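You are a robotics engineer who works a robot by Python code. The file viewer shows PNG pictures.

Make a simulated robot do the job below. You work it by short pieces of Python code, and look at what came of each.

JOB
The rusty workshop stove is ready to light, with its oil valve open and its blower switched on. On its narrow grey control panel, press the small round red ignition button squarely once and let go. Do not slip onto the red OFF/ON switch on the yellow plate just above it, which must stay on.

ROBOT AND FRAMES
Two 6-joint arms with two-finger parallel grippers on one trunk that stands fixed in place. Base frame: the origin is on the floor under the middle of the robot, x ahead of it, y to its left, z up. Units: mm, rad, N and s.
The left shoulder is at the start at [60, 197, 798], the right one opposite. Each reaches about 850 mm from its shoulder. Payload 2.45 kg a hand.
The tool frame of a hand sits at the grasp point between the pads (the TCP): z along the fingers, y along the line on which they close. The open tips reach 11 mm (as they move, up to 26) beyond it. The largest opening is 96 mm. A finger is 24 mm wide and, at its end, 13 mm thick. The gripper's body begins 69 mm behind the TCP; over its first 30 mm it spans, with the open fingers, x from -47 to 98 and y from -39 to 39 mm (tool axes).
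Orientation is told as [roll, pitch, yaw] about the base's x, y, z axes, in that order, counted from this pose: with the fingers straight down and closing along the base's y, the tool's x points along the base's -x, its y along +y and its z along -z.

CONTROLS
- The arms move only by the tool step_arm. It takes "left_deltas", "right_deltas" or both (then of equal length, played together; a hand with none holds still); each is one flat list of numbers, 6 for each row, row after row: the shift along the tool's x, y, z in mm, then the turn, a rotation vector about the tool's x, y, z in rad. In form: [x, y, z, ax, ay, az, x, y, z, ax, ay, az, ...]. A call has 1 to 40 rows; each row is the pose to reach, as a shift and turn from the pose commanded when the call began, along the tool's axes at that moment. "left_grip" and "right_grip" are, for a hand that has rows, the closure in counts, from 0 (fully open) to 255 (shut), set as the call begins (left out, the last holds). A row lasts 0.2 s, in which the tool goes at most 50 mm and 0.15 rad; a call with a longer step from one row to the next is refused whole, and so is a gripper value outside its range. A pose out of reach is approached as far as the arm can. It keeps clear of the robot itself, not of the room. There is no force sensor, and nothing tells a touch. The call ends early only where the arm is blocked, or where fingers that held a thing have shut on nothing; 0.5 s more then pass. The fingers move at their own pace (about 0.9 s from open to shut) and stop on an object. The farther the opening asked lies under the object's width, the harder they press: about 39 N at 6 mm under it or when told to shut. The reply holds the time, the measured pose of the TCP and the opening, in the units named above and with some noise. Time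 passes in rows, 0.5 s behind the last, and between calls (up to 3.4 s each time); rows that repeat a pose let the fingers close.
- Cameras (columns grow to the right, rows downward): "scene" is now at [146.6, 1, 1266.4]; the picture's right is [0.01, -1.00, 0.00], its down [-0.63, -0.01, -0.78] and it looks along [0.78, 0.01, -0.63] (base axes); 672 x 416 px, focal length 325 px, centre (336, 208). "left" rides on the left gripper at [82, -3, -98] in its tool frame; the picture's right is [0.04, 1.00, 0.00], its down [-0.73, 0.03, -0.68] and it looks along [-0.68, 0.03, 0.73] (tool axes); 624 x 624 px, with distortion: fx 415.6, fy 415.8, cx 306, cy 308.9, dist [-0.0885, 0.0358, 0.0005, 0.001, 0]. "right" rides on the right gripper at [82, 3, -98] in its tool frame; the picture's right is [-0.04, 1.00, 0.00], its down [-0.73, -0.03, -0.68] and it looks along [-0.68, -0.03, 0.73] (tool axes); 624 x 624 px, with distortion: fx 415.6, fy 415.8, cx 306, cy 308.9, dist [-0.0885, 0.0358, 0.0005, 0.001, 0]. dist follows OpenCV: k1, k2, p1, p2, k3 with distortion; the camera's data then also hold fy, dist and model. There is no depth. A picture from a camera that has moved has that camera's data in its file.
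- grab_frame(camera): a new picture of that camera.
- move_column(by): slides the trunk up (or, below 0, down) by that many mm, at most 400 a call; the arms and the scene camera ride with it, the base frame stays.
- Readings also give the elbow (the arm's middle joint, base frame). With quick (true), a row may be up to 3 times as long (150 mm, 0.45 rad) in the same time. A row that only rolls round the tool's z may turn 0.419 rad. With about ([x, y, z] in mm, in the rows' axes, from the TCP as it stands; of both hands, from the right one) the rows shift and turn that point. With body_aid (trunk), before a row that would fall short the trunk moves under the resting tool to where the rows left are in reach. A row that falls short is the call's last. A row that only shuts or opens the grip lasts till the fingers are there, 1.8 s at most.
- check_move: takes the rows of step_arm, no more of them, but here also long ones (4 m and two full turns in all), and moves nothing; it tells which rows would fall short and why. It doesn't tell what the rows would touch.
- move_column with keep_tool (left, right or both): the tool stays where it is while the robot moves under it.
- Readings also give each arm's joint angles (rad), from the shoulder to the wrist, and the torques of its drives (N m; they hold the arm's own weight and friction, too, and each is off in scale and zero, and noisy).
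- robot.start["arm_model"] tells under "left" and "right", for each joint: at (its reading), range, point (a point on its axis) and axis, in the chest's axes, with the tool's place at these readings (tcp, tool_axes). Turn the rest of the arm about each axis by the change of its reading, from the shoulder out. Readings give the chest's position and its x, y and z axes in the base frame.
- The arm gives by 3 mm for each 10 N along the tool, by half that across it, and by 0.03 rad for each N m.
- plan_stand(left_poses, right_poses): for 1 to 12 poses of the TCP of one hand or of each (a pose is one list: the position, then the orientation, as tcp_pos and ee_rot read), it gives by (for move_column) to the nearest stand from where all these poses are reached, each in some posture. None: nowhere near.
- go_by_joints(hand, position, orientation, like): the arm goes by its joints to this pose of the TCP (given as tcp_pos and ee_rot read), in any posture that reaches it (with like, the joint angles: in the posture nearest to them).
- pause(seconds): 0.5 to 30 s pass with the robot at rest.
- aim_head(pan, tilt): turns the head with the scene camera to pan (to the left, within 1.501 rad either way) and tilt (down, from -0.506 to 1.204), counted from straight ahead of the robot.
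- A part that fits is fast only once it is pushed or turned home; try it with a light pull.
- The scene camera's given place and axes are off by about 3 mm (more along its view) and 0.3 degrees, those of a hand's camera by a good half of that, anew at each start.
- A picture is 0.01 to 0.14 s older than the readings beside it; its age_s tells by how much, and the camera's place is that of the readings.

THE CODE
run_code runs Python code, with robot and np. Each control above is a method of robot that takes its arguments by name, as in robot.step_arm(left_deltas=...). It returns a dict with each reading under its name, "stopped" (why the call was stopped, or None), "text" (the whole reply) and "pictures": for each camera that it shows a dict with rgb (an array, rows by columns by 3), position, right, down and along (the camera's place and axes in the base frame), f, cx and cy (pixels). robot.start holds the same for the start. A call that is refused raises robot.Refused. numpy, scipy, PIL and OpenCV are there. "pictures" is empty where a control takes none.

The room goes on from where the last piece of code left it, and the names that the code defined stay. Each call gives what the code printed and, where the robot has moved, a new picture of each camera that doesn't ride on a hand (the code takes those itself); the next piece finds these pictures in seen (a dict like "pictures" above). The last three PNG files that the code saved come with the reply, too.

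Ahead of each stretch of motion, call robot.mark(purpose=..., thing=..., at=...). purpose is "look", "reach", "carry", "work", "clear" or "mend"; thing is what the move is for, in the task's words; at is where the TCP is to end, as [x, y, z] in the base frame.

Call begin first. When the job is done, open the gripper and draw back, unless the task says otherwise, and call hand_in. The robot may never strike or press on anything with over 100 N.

Request:
begin()

```text
The code runs in /workdir/runs/start0.
time_s: 0.0
left_tcp_pos: [506.9, 94.1, 770.4]
left_ee_rot: [0.002, 0.003, 0.0]
left_finger_gap: 96.3
left_joint angles: [-0.351, 0.574, 0.0, 1.522, -0.351, 1.196, 0.508]
left_joint torques: [-5.37, -13.03, 0.49, -6.24, -0.07, 0.09, 0.03]
left_elbow: [259.0, 218.3, 1066.2]
right_tcp_pos: [513.8, -361.6, 789.0]
right_ee_rot: [0.001, 0.0, -0.001]
right_finger_gap: 96.0
right_joint angles: [0.173, 0.442, 0.0, 1.356, -0.358, 1.299, -0.084]
right_joint torques: [-3.75, -15.41, -1.23, -9.79, 0.1, 0.13, 0.14]
right_elbow: [236.1, -325.4, 1058.4]
trunk travel left (down, up): [-273.0, 317.0]
chest position: [1.7, 0.1, 796.6]
chest axes: [[1.0, -0.0002, -0.0007], [0.0002, 1.0, 0.0], [0.0007, 0.0, 1.0]]
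head pan, tilt: [0.012, 0.681]
at 0 s; pictures: scene
```

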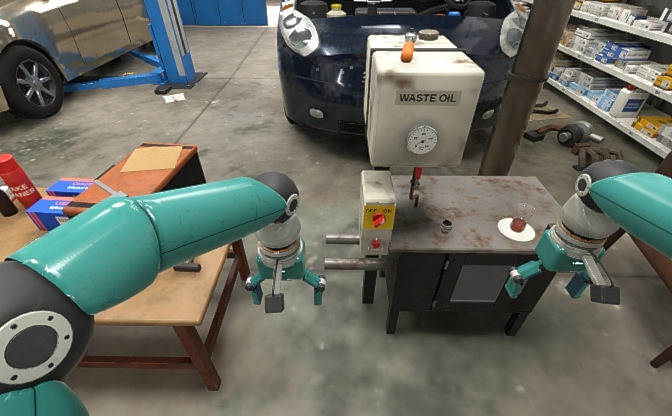

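```python
from PIL import Image
import cv2, json
s=robot.start
print({k:v for k,v in s.items() if k not in ('pictures',)})
p=s['pictures']['scene']
print({k:v for k,v in p.items() if k!='rgb'})
S0=p
Image.fromarray(p['rgb']).crop((330,150,450,290)).resize((960,1120),Image.BICUBIC).save('a.png')
L0=robot.grab_frame(camera='left')['pictures']['left']
R0=robot.grab_frame(camera='right')['pictures']['right']
Image.fromarray(L0['rgb']).save('l.png');Image.fromarray(R0['rgb']).save('r.png')
print({k:v for k,v in L0.items() if k!='rgb'})
print({k:v for k,v in R0.items() if k!='rgb'})
```

```text
{'stopped': None, 'text': 'time_s: 0.0\nleft_tcp_pos: [506.9, 94.1, 770.4]\nleft_ee_rot: [0.002, 0.003, 0.0]\nleft_finger_gap: 96.3\nleft_joint angles: [-0.351, 0.574, 0.0, 1.522, -0.351, 1.196, 0.508]\nleft_joint torques: [-5.37, -13.03, 0.49, -6.24, -0.07, 0.09, 0.03]\nleft_elbow: [259.0, 218.3, 1066.2]\nright_tcp_pos: [513.8, -361.6, 789.0]\nright_ee_rot: [0.001, 0.0, -0.001]\nright_finger_gap: 96.0\nright_joint angles: [0.173, 0.442, 0.0, 1.356, -0.358, 1.299, -0.084]\nright_joint torques: [-3.75, -15.41, -1.23, -9.79, 0.1, 0.13, 0.14]\nright_elbow: [236.1, -325.4, 1058.4]\ntrunk travel left (down, up): [-273.0, 317.0]\nchest position: [1.7, 0.1, 796.6]\nchest axes: [[1.0, -0.0002, -0.0007], [0.0002, 1.0, 0.0], [0.0007, 0.0, 1.0]]\nhead pan, tilt: [0.012, 0.681]', 'time_s': 0.0, 'left_tcp_pos': [506.9, 94.1, 770.4], 'left_ee_rot': [0.002, 0.003, 0.0], 'left_finger_gap': 96.3, 'left_joint angles': [-0.351, 0.574, 0.0, 1.522, -0.351, 1.196, 0.508], 'left_joint torques': [-5.37, -13.03, 0.49, -6.24, -0.07, 0.09, 0.03], 'left_elbow': [259.0, 218.3, 1066.2], 'right_tcp_pos': [513.8, -361.6, 789.0], 'right_ee_rot': [0.001, 0.0, -0.001], 'right_finger_gap': 96.0, 'right_joint angles': [0.173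, 0.442, 0.0, 1.356, -0.358, 1.299, -0.084], 'right_joint torques': [-3.75, -15.41, -1.23, -9.79, 0.1, 0.13, 0.14], 'right_elbow': [236.1, -325.4, 1058.4], 'trunk travel left (down, up)': [-273.0, 317.0], 'chest position': [1.7, 0.1, 796.6], 'chest axes': [[1.0, -0.0002, -0.0007], [0.0002, 1.0, 0.0], [0.0007, 0.0, 1.0]], 'head pan, tilt': [0.012, 0.681], 'arm_model': {'left': {'at': [-0.35151, 0.57439, 0.0, 1.52193, -0.35151, 1.19485, 0.50789], 'range': [[-2.25147, 2.25147], [-1.46608, 2.05949], [0.0, 0.0], [0.03491, 2.56563], [-2.86234, 2.86234], [-2.00713, 2.00713], [-3.00197, 3.00197]], 'point': [[59.6, 143.0, -147.0], [59.5, 197.2, 1.5], [110.6, 208.5, 87.2], [258.0, 218.5, 272.6], [348.9, 182.0, 269.9], [506.4, 94.4, 198.4], [506.3, 94.4, 128.4]], 'axis': [[-0.0006, 0.3429, 0.9394], [0.3445, 0.8819, -0.3217], [0.0, 0.0, 0.0], [0.3445, 0.8819, -0.3217], [-0.8124, 0.4518, 0.3686], [0.4854, 0.8743, -0.0018], [0.0022, 0.0009, 1.0]], 'slides': [False, False, False, False, False, False, False], 'tcp': [505.9, 94.2, -23.2], 'tool_axes': [[-1.0, -0.001, 0.0022], [-0.001, 1.0, -0.0009], [-0.0022, -0.0009, -1.0]]}, 'right': {'at': [0.17279, 0.44244, 0.0, 1.35577, -0.35744, 1.29818, -0.08343], 'range': [[-2.25147, 2.25147], [-1.46608, 2.05949], [0.0, 0.0], [0.03491, 2.56563], [-2.86234, 2.86234], [-2.00713, 2.00713], [-3.00197, 3.00197]], 'point': [[59.6, -143.0, -147.0], [59.5, -197.2, 1.5], [101.8, -235.2, 84.3], [232.1, -324.0, 261.3], [327.6, -344.5, 268.8], [513.7, -360.0, 216.7], [513.8, -360.0, 146.7]], 'axis': [[0.0006, 0.3429, -0.9394], [0.1717, 0.9254, 0.3379], [0.0, 0.0, 0.0], [0.1717, 0.9254, 0.3379], [0.96, -0.0801, -0.2685], [0.0834, 0.9965, 0.0008], [0.0008, 0.0008, -1.0]], 'slides': [False, False, False, False, False, False, False], 'tcp': [513.9, -359.9, -4.9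], 'tool_axes': [[-1.0, 0.0, -0.0008], [0.0, 1.0, 0.0008], [0.0008, 0.0008, -1.0]]}}}
{'position': array([1.4660e+02, 1.0000e+00, 1.2664e+03]), 'right': array([ 0.0122, -0.9999,  0.    ]), 'down': array([-0.6298, -0.0077, -0.7767]), 'along': array([ 0.7767,  0.0095, -0.6298]), 'f': 325.4, 'cx': 336.0, 'cy': 208.0, 'age_s': 0.04}
{'position': array([426.5,  90.1, 870.2]), 'right': array([-4.270e-02,  9.991e-01, -3.000e-04]), 'down': array([0.7359, 0.0316, 0.6763]), 'along': array([ 0.6757,  0.0287, -0.7366]), 'f': 415.6, 'cx': 306.0, 'cy': 308.9, 'fy': 415.8, 'dist': array([-0.0885,  0.0358,  0.0005,  0.001 ,  0.    ]), 'model': 'radial', 'age_s': 0.05}
{'position': array([ 432.5, -355.6,  889. ]), 'right': array([ 0.0416,  0.9991, -0.0015]), 'down': array([ 0.7338, -0.0295,  0.6787]), 'along': array([ 0.678 , -0.0294, -0.7345]), 'f': 415.6, 'cx': 306.0, 'cy': 308.9, 'fy': 415.8, 'dist': array([-0.0885,  0.0358,  0.0005,  0.001 ,  0.    ]), 'model': 'radial', 'age_s': 0.048}
at 0 s; pictures: a.png, l.png, r.png
```

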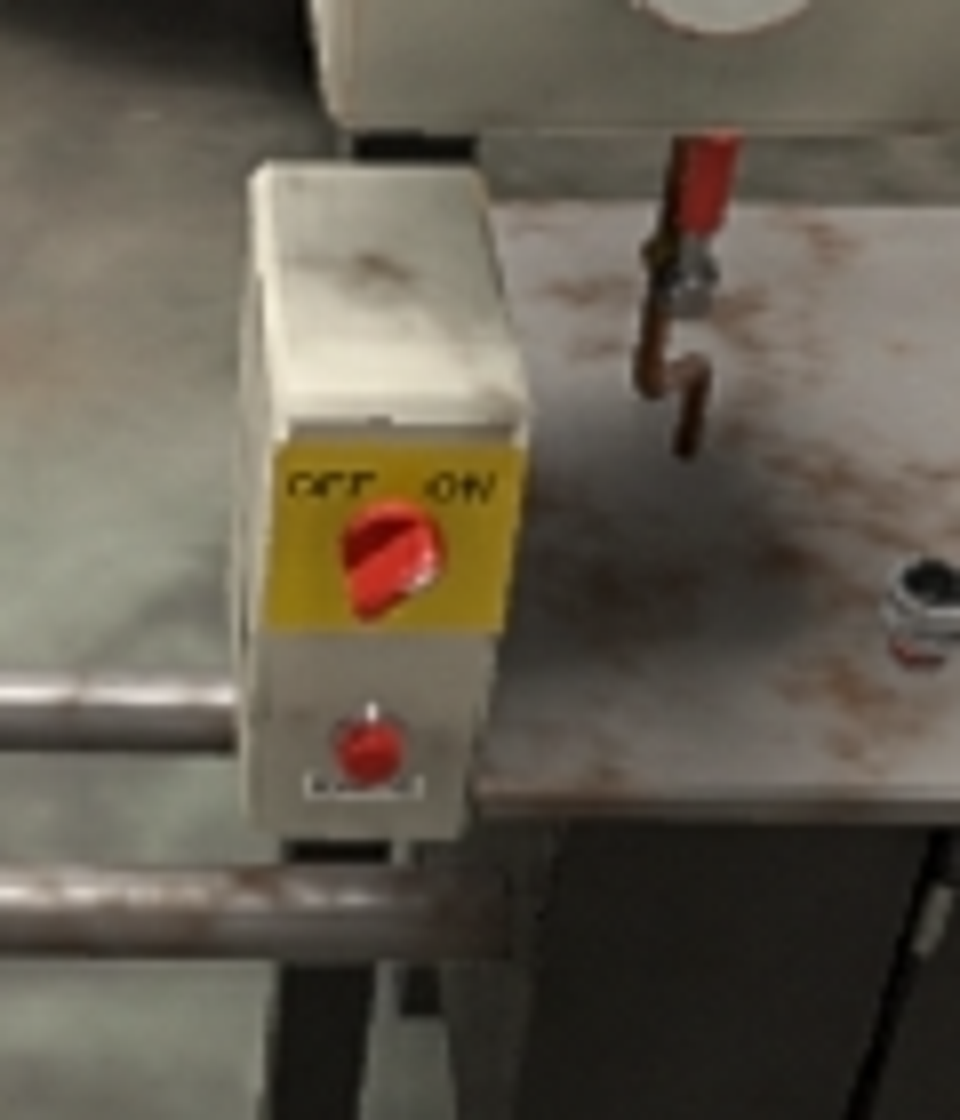

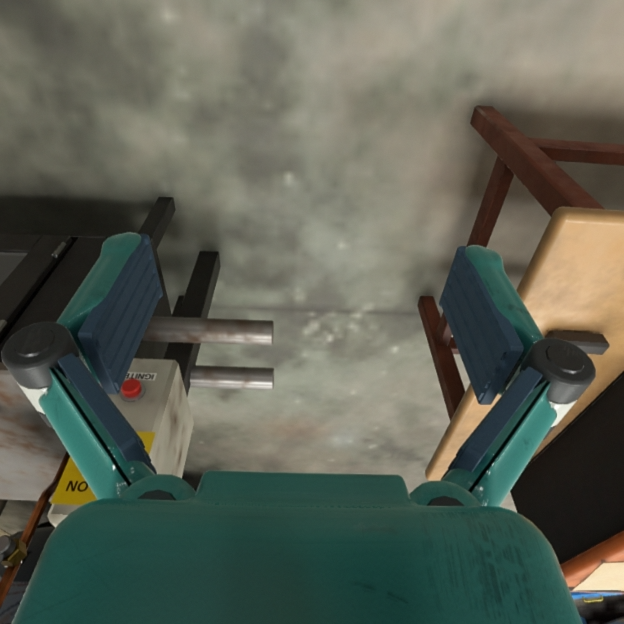

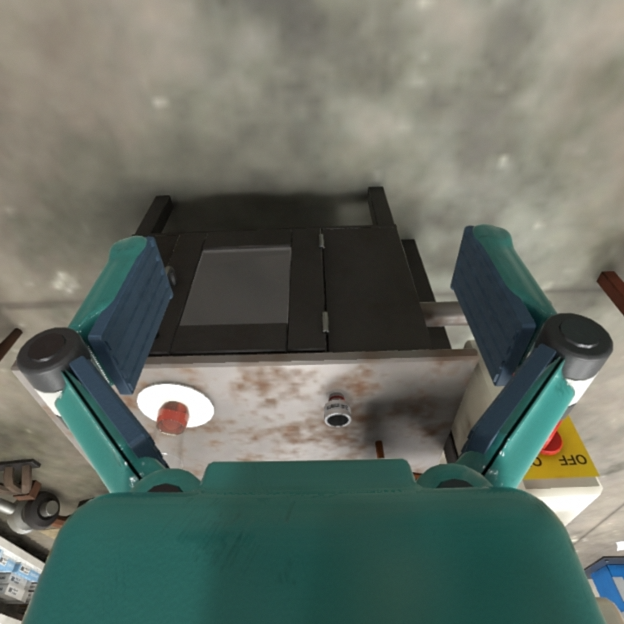

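```python
def crop(p,box,k,name):
    im=Image.fromarray(p['rgb']).crop(box); im.resize((im.width*k,im.height*k),Image.BICUBIC).save(name)
crop(L0,(40,340,210,540),6,'l.png')
crop(R0,(470,340,624,540),6,'r.png')
crop(S0,(350,190,405,265),14,'a.png')
```

```text
at 0 s; pictures: l.png, r.png, a.png
```

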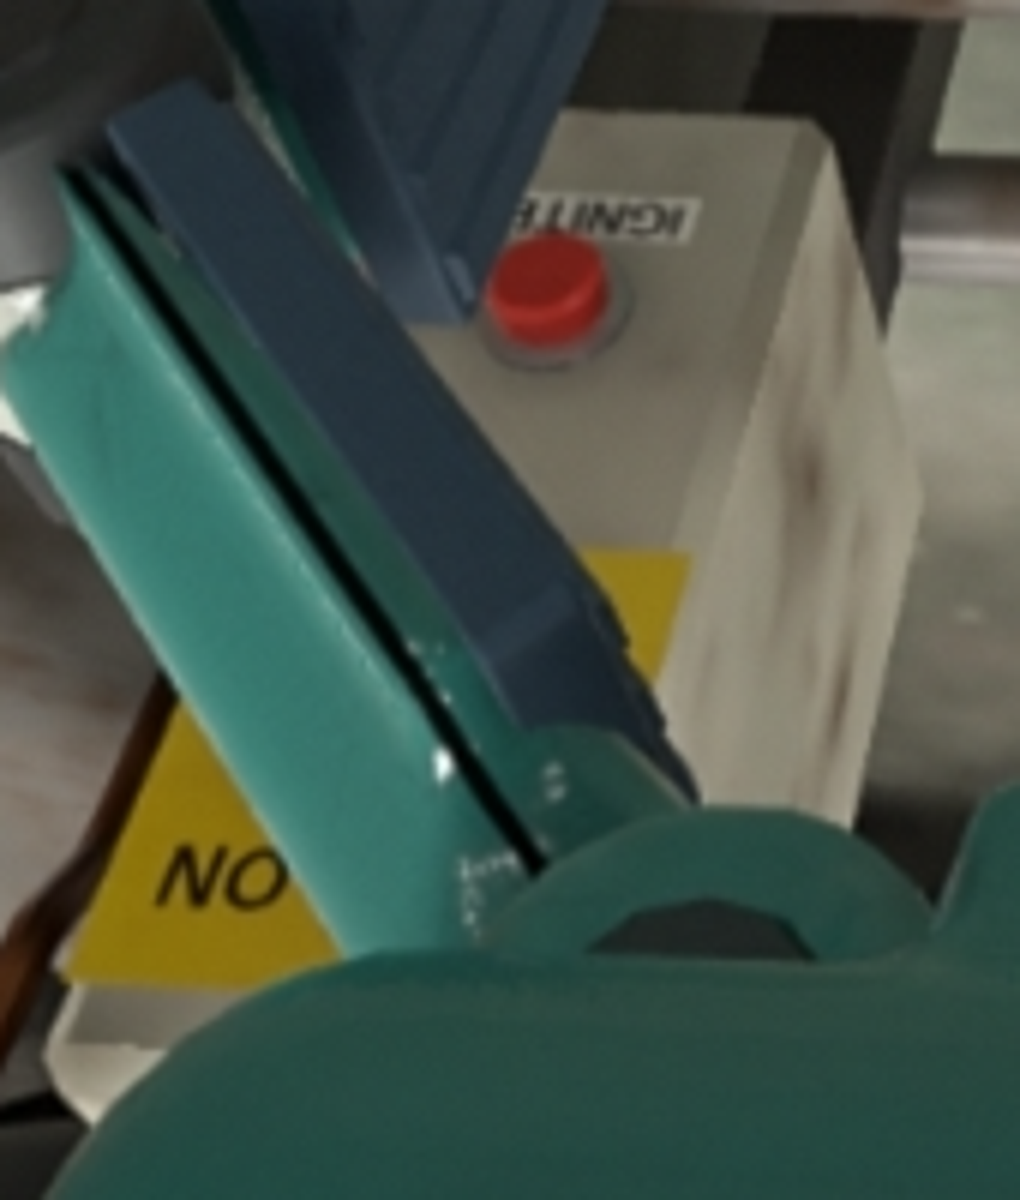

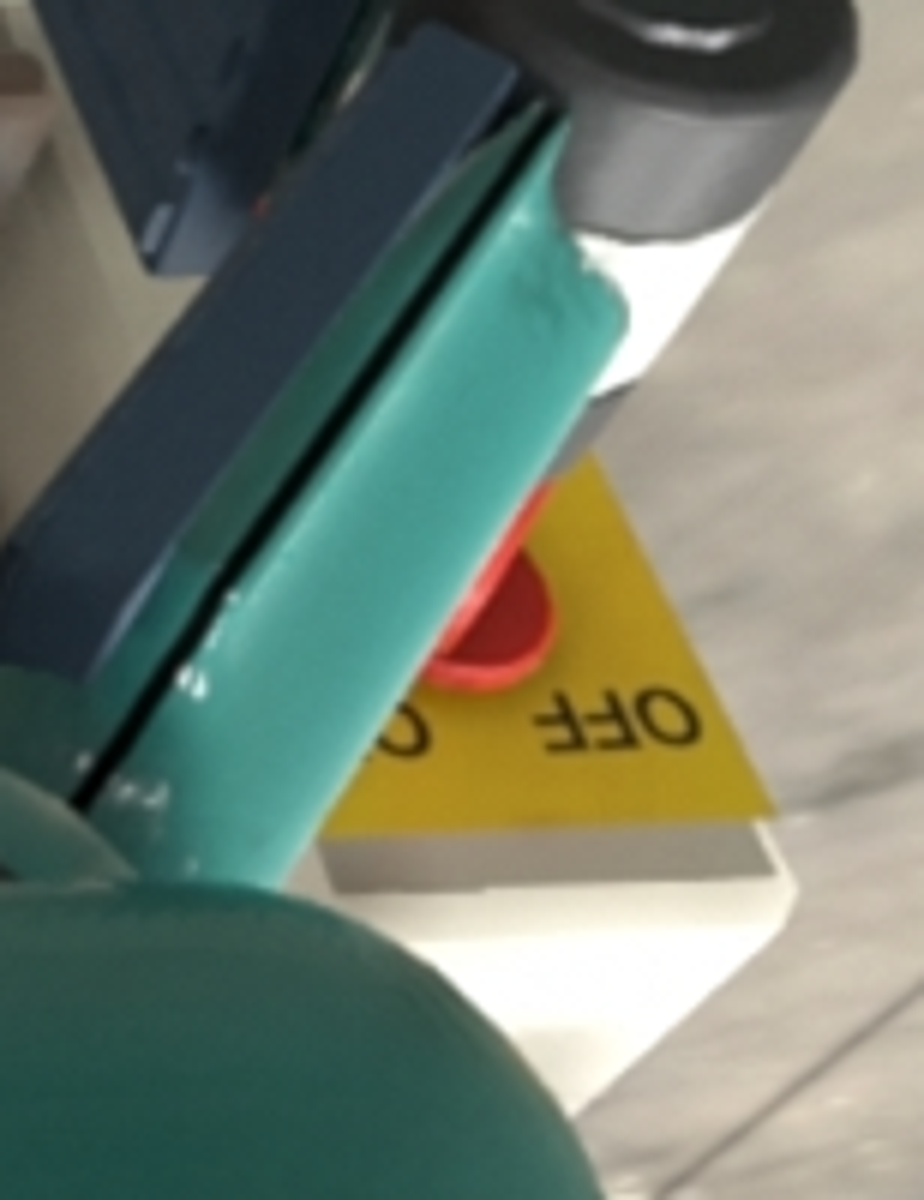

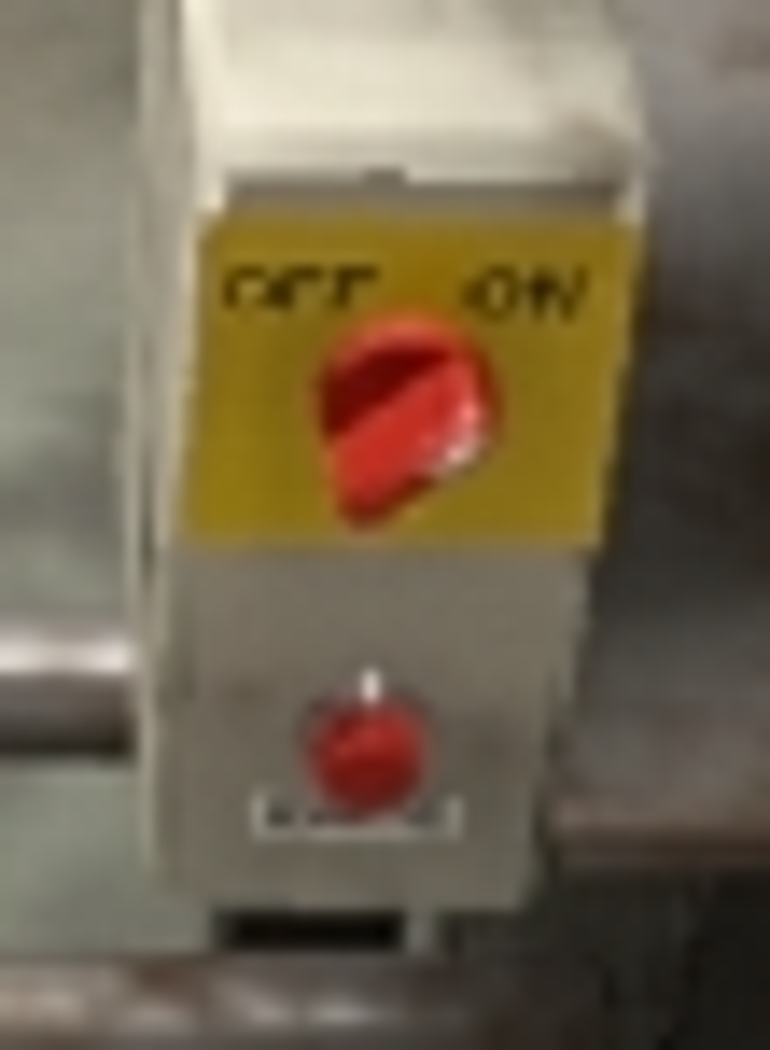

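```python
def ray(p,uv):
    u,v=uv
    if 'dist' in p:
        K=np.array([[p['f'],0,p['cx']],[0,p['fy'],p['cy']],[0,0,1]])
        x,y=cv2.undistortPointsIter(np.array([[[u,v]]],float),K,np.array(p['dist']),None,None,(3,100,1e-9))[0,0]
    else:
        x,y=(u-p['cx'])/p['f'],(v-p['cy'])/p['f']
    d=x*np.array(p['right'])+y*np.array(p['down'])+np.array(p['along'])
    return np.array(p['position']),d/np.linalg.norm(d)
def proj(p,X):
    d=np.array(X,float)-p['position']
    c=np.array([d@p['right'],d@p['down'],d@p['along']])
    if 'dist' in p:
        K=np.array([[p['f'],0,p['cx']],[0,p['fy'],p['cy']],[0,0,1]])
        return cv2.projectPoints(c[None],np.zeros(3),np.zeros(3),K,np.array(p['dist']))[0][0,0]
    return np.array([p['cx']+p['f']*c[0]/c[2],p['cy']+p['f']*c[1]/c[2]])
def tri(obs):
    A=np.zeros((3,3));b=np.zeros(3)
    for p,uv in obs:
        o,d=ray(p,uv);M=np.eye(3)-np.outer(d,d);A+=M;b+=M@o
    X=np.linalg.solve(A,b)
    return X.round(1),[(proj(p,X)-uv).round(1) for p,uv in obs]
sS=lambda x,y:(S0,np.array([350+x/14,190+y/14]))
sL=lambda x,y:(L0,np.array([40+x/6,340+y/6]))
sR=lambda x,y:(R0,np.array([470+x/6,340+y/6]))
print('button',tri([sS(367,768),sL(547,269)]))
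print('plate BL',tri([sS(182,546),sL(692,553),sR(592,452)]))
print('plate BL',tri([sS(182,546),sL(692,553)]))
print('plate TR',tri([sS(645,222),sL(62,981)]))
print('plate TL',tri([sS(198,217),sR(779,817)]))
print('box BL',tri([sS(185,905),sL(808,120)]))
print('label BL',tri([sS(255,836),sL(701,198)]))
print('box TR',tri([sS(622,183),sL(55,1043),sR(333,893)]))
print('box TL',tri([sS(226,180),sR(779,877)]))
```

```text
button (array([ 847. , -111.3,  558.4]), [array([-0.5, -0.8]), array([-1. , -1.8])])
plate BL (array([850.7, -66.7, 623.8]), [array([-0.9, -1.8]), array([-2.9,  0.5]), array([-0.4, -5. ])])
plate BL (array([851.9, -67.2, 619.4]), [array([-0.8, -0.9]), array([-2. , -2.4])])
plate TR (array([ 855.8, -155. ,  703.9]), [array([-0.8, -0.9]), array([-2. , -2.5])])
plate TL (array([852.7, -68.3, 703.2]), [array([-0. ,  0.1]), array([-0.1,  0.3])])
box BL (array([865. , -74.7, 498.1]), [array([-0.8, -1.4]), array([-1.8, -3.1])])
label BL (array([854.5, -88.4, 530.9]), [array([-0.7, -1.2]), array([-1.6, -2.7])])
box TR (array([ 853.8, -149.9,  714. ]), [array([-0.5, -0.6]), array([-1. , -3.3]), array([0.4, 1.6])])
box TL (array([852.5, -73.4, 713.2]), [array([ 0. , -0.1]), array([ 0. , -0.2])])
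at 0 s; pictures: none, as the robot has not moved
```

```python
A=np.array
print('front pipe end',tri([(S0,A([325,264.])),(L0,A([273,332.]))]))
print('rear pipe end',tri([(S0,A([326,239.5])),(L0,A([273,378.]))]))
print('table corner',tri([(S0,A([201,321.])),(L0,A([557,211.]))]))
print('nut',tri([(S0,A([447,223.])),(R0,A([338,420.]))]))
print('stove foot L',tri([(S0,A([391,333.])),(R0,A([376,187.])),(L0,A([166,198.]))]))
print('stove foot R',tri([(S0,A([511,335.])),(R0,A([163,196.]))]))
from scipy.spatial.transform import Rotation as Rot
from scipy.optimize import least_squares
R_0=np.diag([-1.,1,-1])
def Rof(rpy): return Rot.from_euler('xyz',rpy).as_matrix()@R_0
def fk(q,hand='right',chest=A([1.7,0.1,796.6])):
    m=robot.start['arm_model'][hand]
    R=np.eye(3);t=np.zeros(3);pts=[]
    for i in range(7):
        ax=A(m['axis'][i]);pt=A(m['point'][i])
        pts.append(R@pt+t+chest)
        if np.linalg.norm(ax)<.5: continue
        r=Rot.from_rotvec(ax/np.linalg.norm(ax)*(q[i]-m['at'][i])).as_matrix()
        t=R@(pt-r@pt)+t;R=R@r
    return R@A(m['tcp'])+t+chest,R@A(m['tool_axes']).T,pts
def ik(P,R,q0,hand='right',chest=A([1.7,0.1,796.6])):
    def f(q):
        p,r,_=fk(q,hand,chest)
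        return np.r_[p-P,200*Rot.from_matrix(r@R.T).as_rotvec(),q[2],0.01*(q-q0)]
    s=least_squares(f,q0);return s.x,np.linalg.norm(s.fun[:6])
q0=A(robot.start['right_joint angles'])
for dz in (0,-50,-100,-150,-200,-250):
  for pit in (-1.571,-1.4):
    for x in (720,835):
        q,e=ik(A([x,-111,558.]),Rof([0,pit,0]),A([0,1.2,0,1,0,-.5,0]),chest=A([1.7,.1,796.6+dz]))
        print(dz,pit,x,q.round(2),round(e,1),fk(q,chest=A([1.7,.1,796.6+dz]))[2][3].round())
print(robot.plan_stand(right_poses=[[720,-111,558,0,-1.5708,0],[840,-111,558,0,-1.5708,0]])['text'])
```

```text
front pipe end (array([926.2,  52.9, 380.4]), [array([-0.8, -1. ]), array([-1.7, -2.1])])
rear pipe end (array([1033.1,   52.7,  395.6]), [array([-0.7, -0.6]), array([-1.5, -1.2])])
table corner (array([631.8, 371. , 476.9]), [array([0., 0.]), array([0.1, 0.1])])
nut (array([ 906.9, -334.5,  592. ]), [array([-0.2,  0.3]), array([-0.3,  0.7])])
stove foot L (array([ 880.4, -215.7,    3.3]), [array([-1.2, -0.8]), array([-0.7,  2. ]), array([-1.5, -3.4])])
stove foot R (array([ 858.5, -700.7,   33.5]), [array([-0.3, -0.4]), array([-0.4, -0.7])])
0 -1.571 720 [ 0.    1.42 -0.    1.48 -0.   -1.34 -0.35] 0.0 [ 398. -203.  811.]
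0 -1.571 835 [ 0.    1.69 -0.    0.68 -0.   -0.8  -0.35] 0.0 [ 389. -172.  727.]
0 -1.4 720 [-0.03  1.33 -0.    1.56  0.09 -1.15 -0.38] 0.0 [ 394. -205.  845.]
0 -1.4 835 [-0.02  1.57  0.    0.82  0.13 -0.66 -0.44] 0.0 [ 396. -178.  767.]
-50 -1.571 720 [-0.04  1.29 -0.    1.6   0.04 -1.32 -0.36] 0.0 [ 392. -206.  808.]
-50 -1.571 835 [-0.03  1.52 -0.    0.89  0.04 -0.84 -0.38] 0.0 [ 397. -182.  734.]
-50 -1.4 720 [-0.06  1.2  -0.    1.65  0.14 -1.12 -0.39] 0.0 [ 385. -208.  840.]
-50 -1.4 835 [-0.05  1.43  0.    0.97  0.18 -0.67 -0.48] 0.0 [ 397. -185.  766.]
-100 -1.571 720 [-0.07  1.16  0.    1.68  0.08 -1.28 -0.37] 0.0 [ 381. -209.  801.]
-100 -1.571 835 [-0.06  1.39  0.    1.02  0.08 -0.84 -0.4 ] 0.0 [ 396. -187.  730.]
-100 -1.4 720 [-0.1   1.07  0.    1.72  0.18 -1.06 -0.42] 0.0 [ 370. -211.  831.]
-100 -1.4 835 [-0.08  1.31  0.    1.06  0.23 -0.65 -0.52] 0.0 [ 393. -190.  757.]
-150 -1.571 720 [-0.11  1.04 -0.    1.74  0.12 -1.21 -0.39] 0.0 [ 365. -212.  792.]
-150 -1.571 835 [-0.09  1.27 -0.    1.1   0.13 -0.8  -0.44] 0.0 [ 390. -192.  720.]
-150 -1.4 720 [-0.14  0.95  0.    1.76  0.24 -0.99 -0.45] 0.0 [ 352. -215.  818.]
-150 -1.4 835 [-0.11  1.2  -0.    1.11  0.3  -0.6  -0.58] 0.0 [ 384. -193.  743.]
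-200 -1.571 720 [-0.15  0.92 -0.    1.78  0.17 -1.13 -0.42] 0.0 [ 346. -216.  777.]
-200 -1.571 835 [-0.12  1.17 -0.    1.14  0.18 -0.75 -0.48] 0.0 [ 381. -194.  704.]
-200 -1.4 720 [-0.18  0.84 -0.    1.77  0.3  -0.9  -0.51] 0.0 [ 330. -219.  800.]
-200 -1.4 835 [-0.14  1.11  0.    1.13  0.4  -0.54 -0.67] 0.0 [ 374. -195.  724.]
-250 -1.571 720 [-0.19  0.81 -0.    1.79  0.22 -1.04 -0.46] 0.0 [ 323. -220.  758.]
-250 -1.571 835 [-0.15  1.08 -0.    1.15  0.24 -0.68 -0.54] 0.0 [ 369. -196.  684.]
-250 -1.4 720 [-0.22  0.74 -0.    1.76  0.38 -0.8  -0.58] 0.0 [ 308. -222.  776.]
-250 -1.4 835 [-0.17  1.03 -0.    1.12  0.53 -0.47 -0.8 ] 0.0 [ 362. -196.  699.]
by: -200.0
at 0 s; pictures: scene
```

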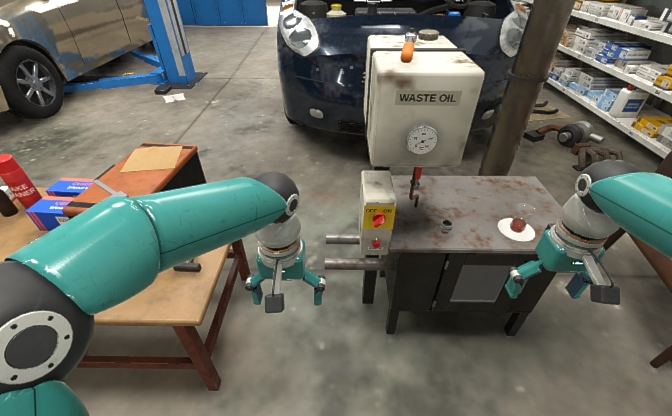

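```python
P0=A([513.8,-361.6,789.]);Rc=Rof([0,0,0])
def rows_for(poses,P0,R0_):
    out=[]
    for P,R in poses:
        out+=list(R0_.T@(A(P,float)-P0))+list(Rot.from_matrix(R0_.T@R).as_rotvec())
    return [float(v) for v in out]
Rh=Rof([0,-np.pi/2,0])
q1,e=ik(A([710,-111,558.]),Rh,A([0,1.2,0,1,0,-.5,0]));print(q1,e)
path=[]
for s_ in np.linspace(0,1,17)[1:]:
    q=q0+(q1-q0)*s_;p,r,pts=fk(q);path.append((p,r))
    print(p.round(),r[:,2].round(2),pts[5].round(),pts[3].round())
print(robot.check_move(right_deltas=rows_for(path+[(A([x,-111,558.]),Rh) for x in (750,790,820,835)],P0,Rc))['text'])
for xs in ([710],[780],[820],[835]):
    print(xs,robot.plan_stand(right_poses=[[x,-111,558,0,-1.5708,0] for x in xs])['text'])
```

```text
[ 3.59374792e-03  1.41402222e+00 -6.19389357e-26  1.52993703e+00
 -3.25385865e-03 -1.37248766e+00 -3.49215550e-01] 6.765679255023757e-07
[ 553. -342.  764.] [ 0.1   0.02 -0.99] [ 530. -347.  985.] [ 251. -321. 1047.]
[ 589. -322.  739.] [ 0.21  0.05 -0.98] [ 543. -333.  955.] [ 267. -317. 1036.]
[ 621. -301.  715.] [ 0.31  0.08 -0.95] [ 554. -318.  926.] [ 283. -313. 1023.]
[ 651. -279.  694.] [ 0.4   0.11 -0.91] [ 562. -303.  896.] [ 298. -308. 1010.]
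[ 676. -257.  675.] [ 0.49  0.13 -0.86] [ 568. -287.  866.] [ 312. -302.  996.]
[ 699. -236.  657.] [ 0.57  0.16 -0.8 ] [ 572. -270.  836.] [ 326. -295.  982.]
[ 717. -215.  642.] [ 0.65  0.17 -0.74] [ 573. -254.  806.] [ 338. -288.  967.]
[ 732. -196.  628.] [ 0.72  0.18 -0.67] [ 573. -237.  776.] [ 349. -280.  951.]
[ 743. -179.  615.] [ 0.78  0.19 -0.59] [ 570. -220.  746.] [ 359. -272.  935.]
[ 750. -164.  604.] [ 0.84  0.18 -0.51] [ 564. -203.  717.] [ 368. -263.  919.]
[ 753. -150.  594.] [ 0.89  0.17 -0.43] [ 557. -187.  689.] [ 376. -254.  902.]
[ 753. -139.  585.] [ 0.93  0.14 -0.34] [ 547. -171.  661.] [ 383. -244.  885.]
[ 748. -129.  576.] [ 0.96  0.12 -0.26] [ 535. -155.  634.] [ 389. -235.  868.]
[ 739. -122.  569.] [ 0.98  0.08 -0.17] [ 522. -140.  608.] [ 393. -225.  850.]
[ 727. -116.  563.] [ 1.    0.04 -0.09] [ 506. -125.  582.] [ 396. -214.  832.]
[ 710. -111.  558.] [ 1.  0. -0.] [ 488. -111.  558.] [ 397. -204.  814.]
every row is in reach
[710] by: 0.0
[780] by: -200.0
[820] by: -200.0
[835] by: -200.0
at 0 s; pictures: scene
```

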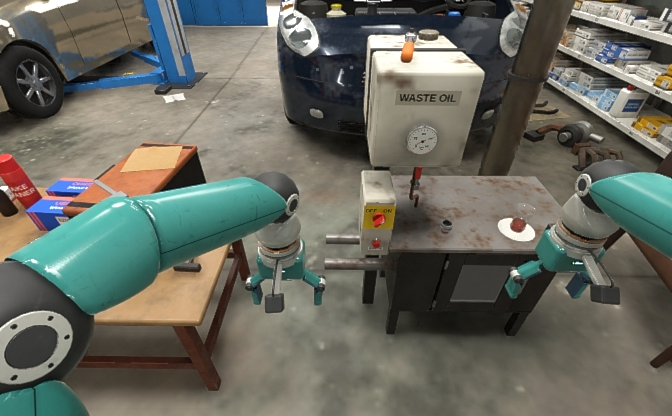

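```python
crop(R0,(400,290,520,460),7,'r.png')
crop(S0,(370,200,480,280),9,'a.png')
print('corner',tri([(S0,A([389.5,248.5])),(R0,A([477,353.]))]))
print('plate centre',tri([(S0,A([516.5,229.5])),(R0,A([175,406.]))]))
for xe in (740,750,760):
    q1,e=ik(A([xe,-111,558.]),Rh,A([0,1.2,0,1,0,-.5,0]))
    print(xe,[fk(q0+(q1-q0)*s_)[0].round().tolist() for s_ in np.linspace(.5,1,6)])
```

```text
corner (array([ 841.8, -153.7,  541.9]), [array([-0.1,  0.7]), array([-0.3,  1.7])])
plate centre (array([ 907.6, -558.1,  565.8]), [array([-0.4,  0.4]), array([-0.9,  1. ])])
740 [[745.0, -202.0, 634.0], [764.0, -175.0, 614.0], [773.0, -152.0, 597.0], [772.0, -134.0, 582.0], [761.0, -121.0, 569.0], [740.0, -111.0, 558.0]]
750 [[749.0, -204.0, 636.0], [769.0, -177.0, 616.0], [780.0, -154.0, 599.0], [780.0, -136.0, 584.0], [770.0, -121.0, 570.0], [750.0, -111.0, 558.0]]
760 [[753.0, -206.0, 638.0], [775.0, -179.0, 618.0], [787.0, -156.0, 600.0], [788.0, -137.0, 585.0], [779.0, -122.0, 571.0], [760.0, -111.0, 558.0]]
at 0 s; pictures: r.png, a.png
```

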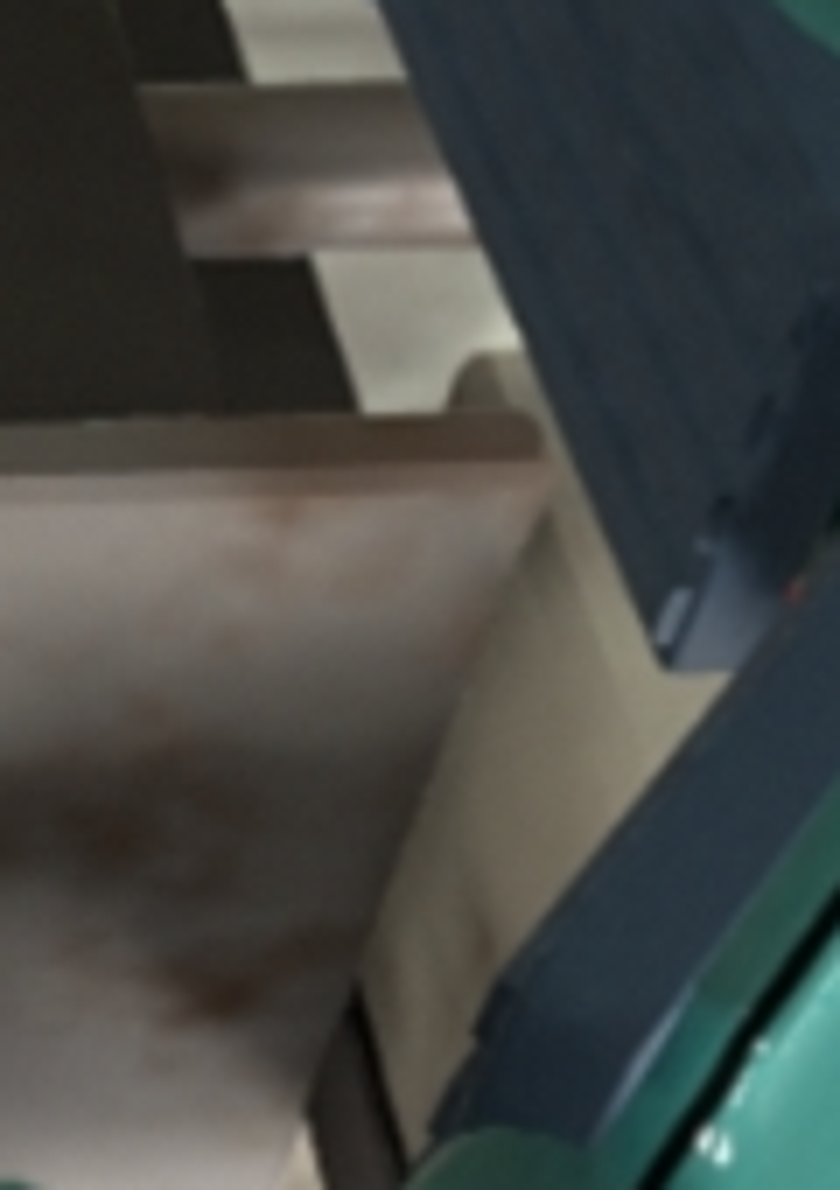

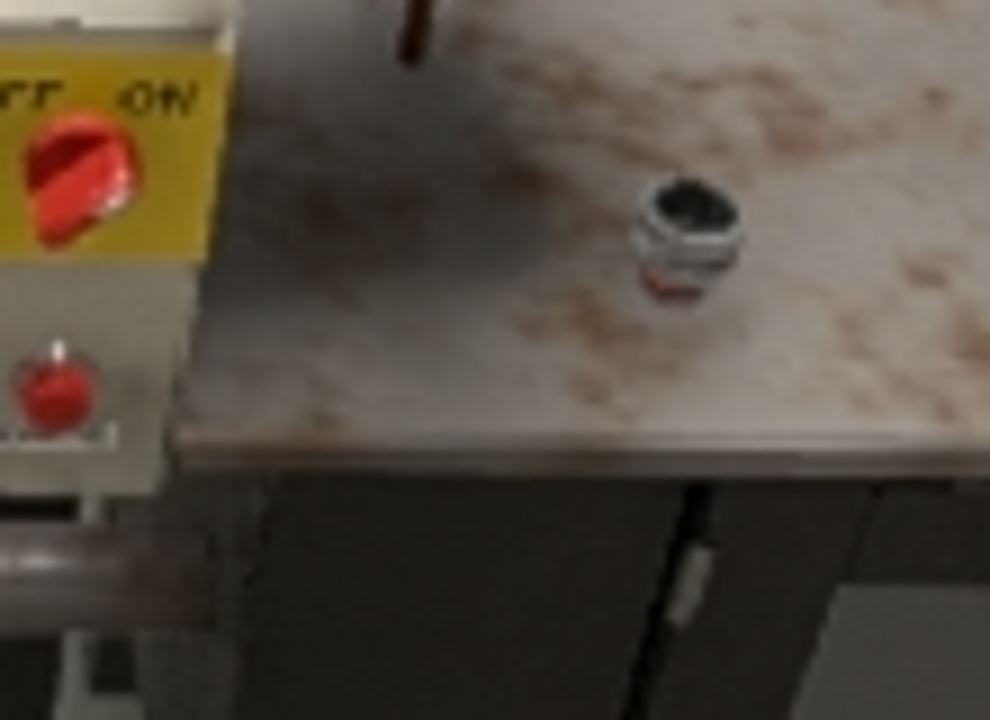

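```python
def onplane(p,uv,ax,val):
    o,d=ray(p,uv);return o+d*(val-o[ax])/d[ax]
print([onplane(S0,uv,2,545).round() for uv in [(392,252.2),(478,253.2)]])
print([onplane(R0,uv,2,545).round() for uv in [(150,356),(300,352.5),(474,349)]])
Pg=A([740,-111,558.])
q1,e=ik(Pg,Rh,A([0,1.2,0,1,0,-.5,0]))
N=19;path=[];qq=q0.copy()
off=P0-fk(q0)[0]
for t in np.linspace(0,1,N+1)[1:]:
    s_=0.3*t+0.7*(3*t*t-2*t**3)
    P=P0+(Pg-P0)*s_; P[0]=P0[0]+(Pg[0]-P0[0])*(s_+0.6*s_*(1-s_))
    ql=q0+(q1-q0)*s_
    def f(a):
        q=ql.copy();q[[0,1,3]]=a;return fk(q)[0]+off*(1-s_)-P
    a=least_squares(f,qq[[0,1,3]]).x;qq=ql.copy();qq[[0,1,3]]=a
    r=fk(qq)[1]
    pr=path[-1] if path else (P0,Rc)
    print(P.round(),qq.round(2),round(np.linalg.norm(P-pr[0])),Rot.from_matrix(pr[1].T@r).magnitude().round(3))
    path.append((P,r))
rows=rows_for(path,P0,Rc)
print(robot.check_move(right_deltas=rows)['text'])
```

```text
[array([ 827., -160.,  545.]), array([ 826., -417.,  545.])]
[array([ 824., -572.,  545.]), array([ 824., -380.,  545.]), array([ 827., -162.,  545.])]
Traceback (most recent call last):
  File "code7", line 19, in <module>
    print(P.round(),qq.round(2),round(np.linalg.norm(P-pr[0])),Rot.from_matrix(pr[1].T@r).magnitude().round(3))
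                                                               ^^^^^^^^^^^^^^^^^^^^^^^^^^^^^^^^^^^^^^^^^^^^
AttributeError: 'float' object has no attribute 'round'
at 0 s; pictures: none, as the robot has not moved
```

```python
N=19;path=[];qq=q0.copy()
for t in np.linspace(0,1,N+1)[1:]:
    s_=0.3*t+0.7*(3*t*t-2*t**3)
    P=P0+(Pg-P0)*s_; P[0]=P0[0]+(Pg[0]-P0[0])*(s_+0.6*s_*(1-s_))
    ql=q0+(q1-q0)*s_
    def f(a):
        q=ql.copy();q[[0,1,3]]=a;return fk(q)[0]+off*(1-s_)-P
    a=least_squares(f,qq[[0,1,3]]).x;qq=ql.copy();qq[[0,1,3]]=a
    r=fk(qq)[1]
    pr=path[-1] if path else (P0,Rc)
    print(P.round(),qq.round(2),round(np.linalg.norm(P-pr[0])),round(Rot.from_matrix(pr[1].T@r).magnitude(),3))
    path.append((P,r))
rows=rows_for(path,P0,Rc)
print(robot.check_move(right_deltas=rows)['text'])
```

```text
[ 521. -356.  784.] [ 0.17  0.44  0.    1.38 -0.35  1.24 -0.09] 11 0.04
[ 533. -348.  777.] [ 0.16  0.44  0.    1.41 -0.34  1.16 -0.1 ] 16 0.057
[ 547. -338.  767.] [ 0.16  0.45  0.    1.45 -0.32  1.06 -0.11] 20 0.072
[ 563. -326.  756.] [ 0.16  0.46  0.    1.49 -0.31  0.93 -0.12] 23 0.082
[ 580. -312.  743.] [ 0.15  0.47  0.    1.54 -0.29  0.79 -0.14] 26 0.09
[ 599. -296.  729.] [ 0.15  0.5   0.    1.59 -0.27  0.63 -0.15] 28 0.095
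[ 617. -280.  714.] [ 0.14  0.53  0.    1.63 -0.24  0.47 -0.17] 29 0.098
[ 635. -263.  698.] [ 0.14  0.57  0.    1.67 -0.22  0.29 -0.19] 30 0.099
[ 653. -245.  682.] [ 0.13  0.63  0.    1.71 -0.19  0.11 -0.21] 30 0.099
[ 669. -227.  665.] [ 0.12  0.69  0.    1.73 -0.17 -0.07 -0.23] 29 0.098
[ 683. -210.  649.] [ 0.11  0.77  0.    1.74 -0.14 -0.25 -0.24] 28 0.097
[ 696. -193.  633.] [ 0.1   0.85  0.    1.74 -0.12 -0.43 -0.26] 27 0.097
[ 707. -176.  618.] [ 0.08  0.94  0.    1.72 -0.1  -0.6  -0.28] 25 0.096
[ 717. -161.  604.] [ 0.07  1.04  0.    1.69 -0.07 -0.75 -0.3 ] 23 0.096
[ 724. -147.  591.] [ 0.05  1.13  0.    1.65 -0.05 -0.9  -0.31] 20 0.095
[ 730. -135.  580.] [ 0.03  1.23  0.    1.59 -0.04 -1.02 -0.32] 18 0.092
[ 735. -124.  570.] [ 0.02  1.31  0.    1.52 -0.02 -1.13 -0.33] 15 0.087
[ 738. -116.  563.] [ 0.01  1.39  0.    1.44 -0.01 -1.21 -0.34] 11 0.076
[ 740. -111.  558.] [ 0.    1.45  0.    1.38 -0.   -1.26 -0.35] 8 0.058
every row is in reach
at 0 s; pictures: scene
```

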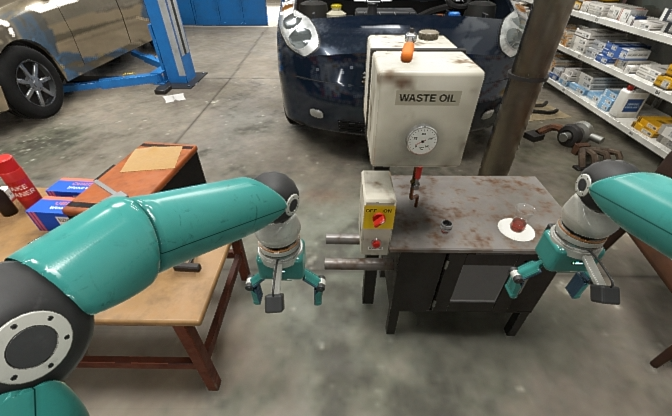

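```python
robot.mark(purpose='reach',thing='small round red ignition button',at=Pg.tolist())
r=robot.step_arm(right_deltas=rows,right_grip=255)
print(r['text'],r['stopped'])
g=robot.grab_frame(camera='right');R1=g['pictures']['right'];print(g['text'])
print({k:v for k,v in R1.items() if k!='rgb'})
crop(R1,(0,0,624,624),2,'r.png')
print(proj(R1,[847,-111,558]))
```

```text
time_s: 4.8
left_tcp_pos: [506.9, 94.0, 770.7]
left_ee_rot: [0.002, 0.003, 0.0]
left_finger_gap: 96.3
left_joint angles: [-0.353, 0.574, 0.0, 1.52, -0.351, 1.197, 0.508]
left_joint torques: [-5.42, -13.08, 0.37, -6.28, -0.07, 0.08, 0.03]
left_elbow: [259.0, 218.3, 1066.2]
right_tcp_pos: [741.8, -108.6, 562.3]
right_ee_rot: [0.139, -1.566, -0.142]
right_finger_gap: 0.0
right_joint angles: [-0.007, 1.438, 0.0, 1.388, 0.01, -1.251, -0.353]
right_joint torques: [-5.17, -20.35, -1.4, -7.28, -0.32, -1.6, 0.08]
right_elbow: [397.6, -197.1, 806.8]
right joints allow a turn about the tool's z of: [3.316, -2.618]
trunk travel left (down, up): [-273.0, 317.0]
chest position: [1.7, 0.1, 796.6]
chest axes: [[1.0, -0.0001, -0.0007], [0.0001, 1.0, 0.0], [0.0007, 0.0, 1.0]]
head pan, tilt: [0.012, 0.681] None
taken
{'position': array([ 642.8, -104.5,  479.7]), 'right': array([0.0012, 0.9992, 0.0401]), 'down': array([-0.6754, -0.0288,  0.7369]), 'along': array([ 0.7374, -0.0279,  0.6749]), 'f': 415.6, 'cx': 306.0, 'cy': 308.9, 'fy': 415.8, 'dist': array([-0.0885,  0.0358,  0.0005,  0.001 ,  0.    ]), 'model': 'radial', 'age_s': 0.05}
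[299.80041756 147.66109025]
at 5 s; pictures: scene, r.png
```

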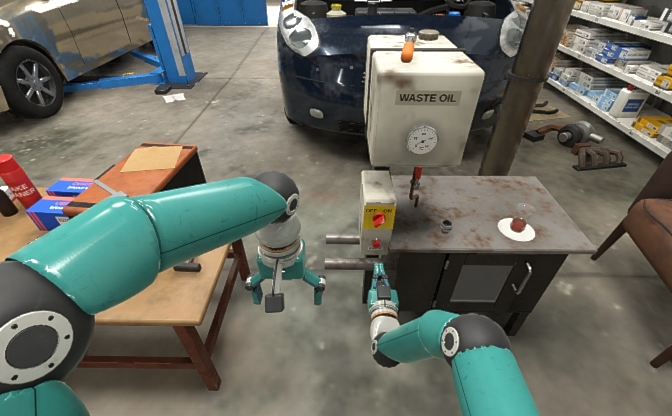

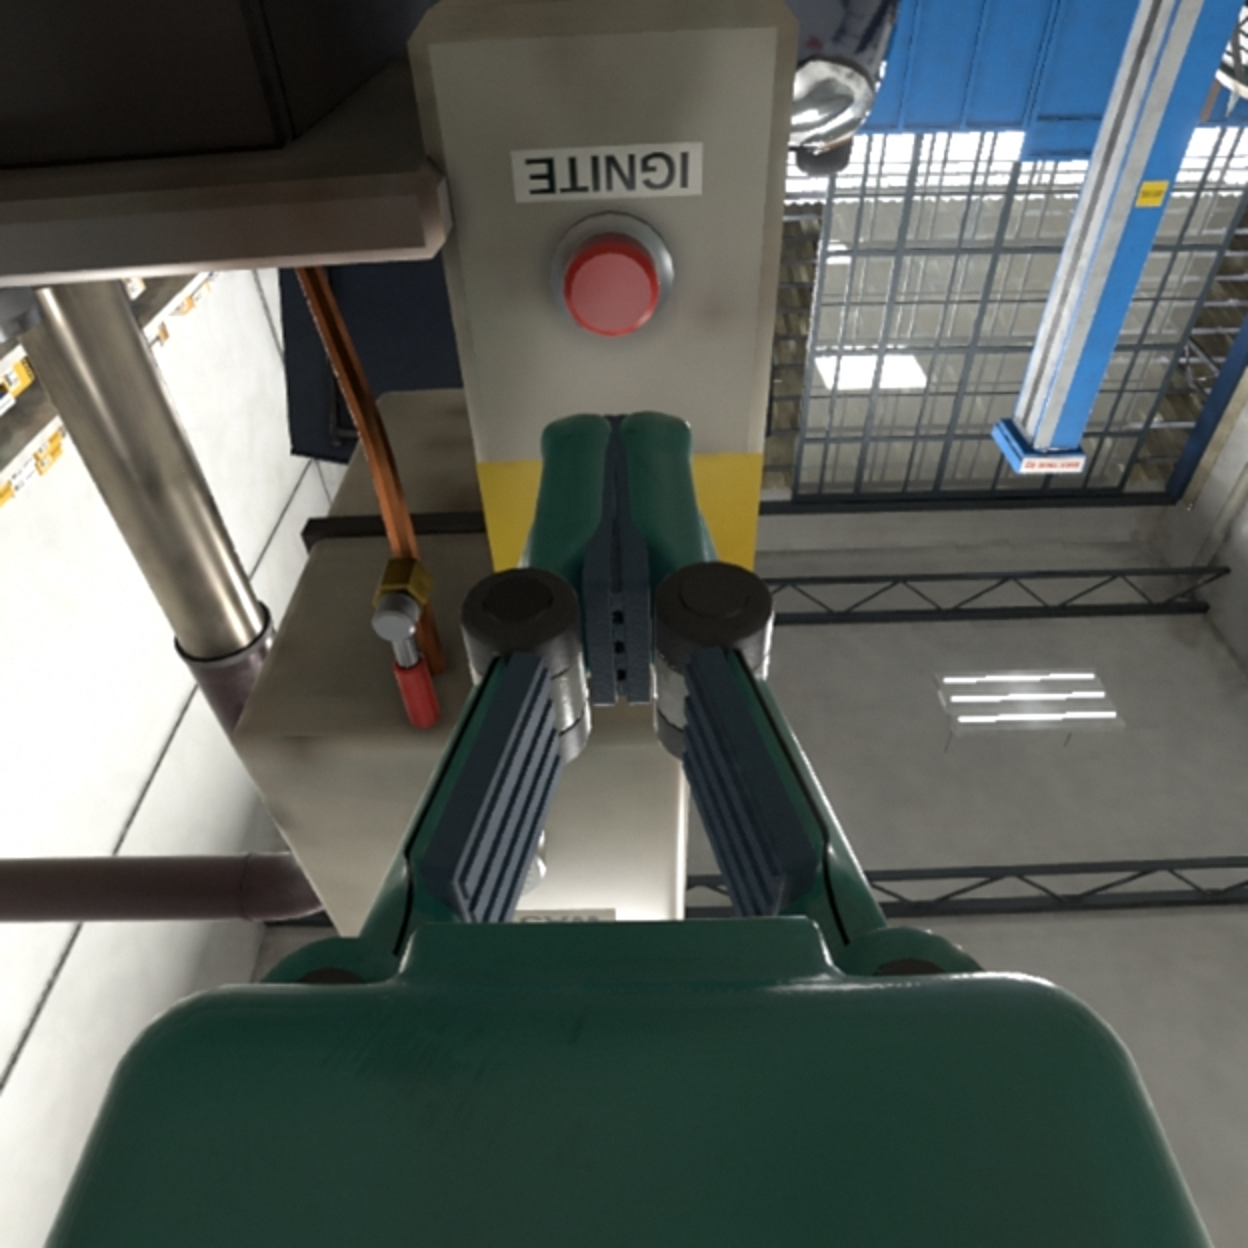

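```python
crop(R1,(240,60,380,240),7,'r.png')
s1=lambda x,y:(R1,A([x/2,y/2]))
print('button S,R1',tri([sS(367,768),s1(611.5,292)]))
print('button all',tri([sS(367,768),sL(547,269),s1(611.5,292)]))
print('plate BL',tri([sS(182,546),s1(763,453)]))
print('plate BR',tri([sS(603,549),s1(476,463)]))
print('label BL',tri([sS(255,836),s1(702,142)]))
print('label BR',tri([sS(459,836),s1(511,151)]))
print('box BL',tri([sS(185,905),s1(776,28)]))
Rm=Rof(r['right_ee_rot']);Pm=A(r['right_tcp_pos']);print(Rm.round(4))
for z in (11,20,23,26):
    print(z,[proj(R1,Pm+Rm@A([x,y,z])).round(1)*2 for x,y in [(12,0),(8,0),(0,0),(10,13),(10,-13)]])
S1=seen['scene'];crop(S1,(350,190,410,320),9,'a.png')
```

```text
button S,R1 (array([ 845.2, -110.3,  556.9]), [array([-0.8, -0. ]), array([-4.6,  0.8])])
button all (array([ 847.2, -110.2,  558. ]), [array([-0.8, -0.7]), array([-0. , -1.9]), array([-4.4,  1.5])])
plate BL (array([856.3, -67.8, 611.1]), [array([-0.9,  0.1]), array([-4.3,  0.7])])
plate BR (array([ 857.1, -155.1,  611.9]), [array([-1.4, -0.2]), array([-6.7,  1.1])])
label BL (array([854. , -88.4, 525.8]), [array([-0.8,  0.1]), array([-5.3,  1.1])])
label BR (array([ 855.1, -133.3,  526. ]), [array([-1. , -0.1]), array([-6.4,  1. ])])
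box BL (array([853. , -73.6, 503.8]), [array([-0.9,  0.2]), array([-6.6,  1.8])])
[[-4.7e-03  3.0e-03  1.0e+00]
 [ 7.0e-04  1.0e+00 -3.0e-03]
 [-1.0e+00  7.0e-04 -4.8e-03]]
11 [array([604.6, 475.2]), array([605.6, 496.6]), array([607.8, 536.8]), array([688. , 483.2]), array([522.8, 489. ])]
20 [array([604.8, 445. ]), array([606. , 465.8]), array([608. , 505.4]), array([684.2, 452.8]), array([527. , 458.4])]
23 [array([605. , 435.6]), array([606. , 456.2]), array([608. , 495.4]), array([683. , 443.4]), array([528.4, 449. ])]
26 [array([605. , 426.4]), array([606., 447.]), array([608. , 485.8]), array([681.8, 434.2]), array([529.6, 439.6])]
at 5 s; pictures: r.png, a.png
```

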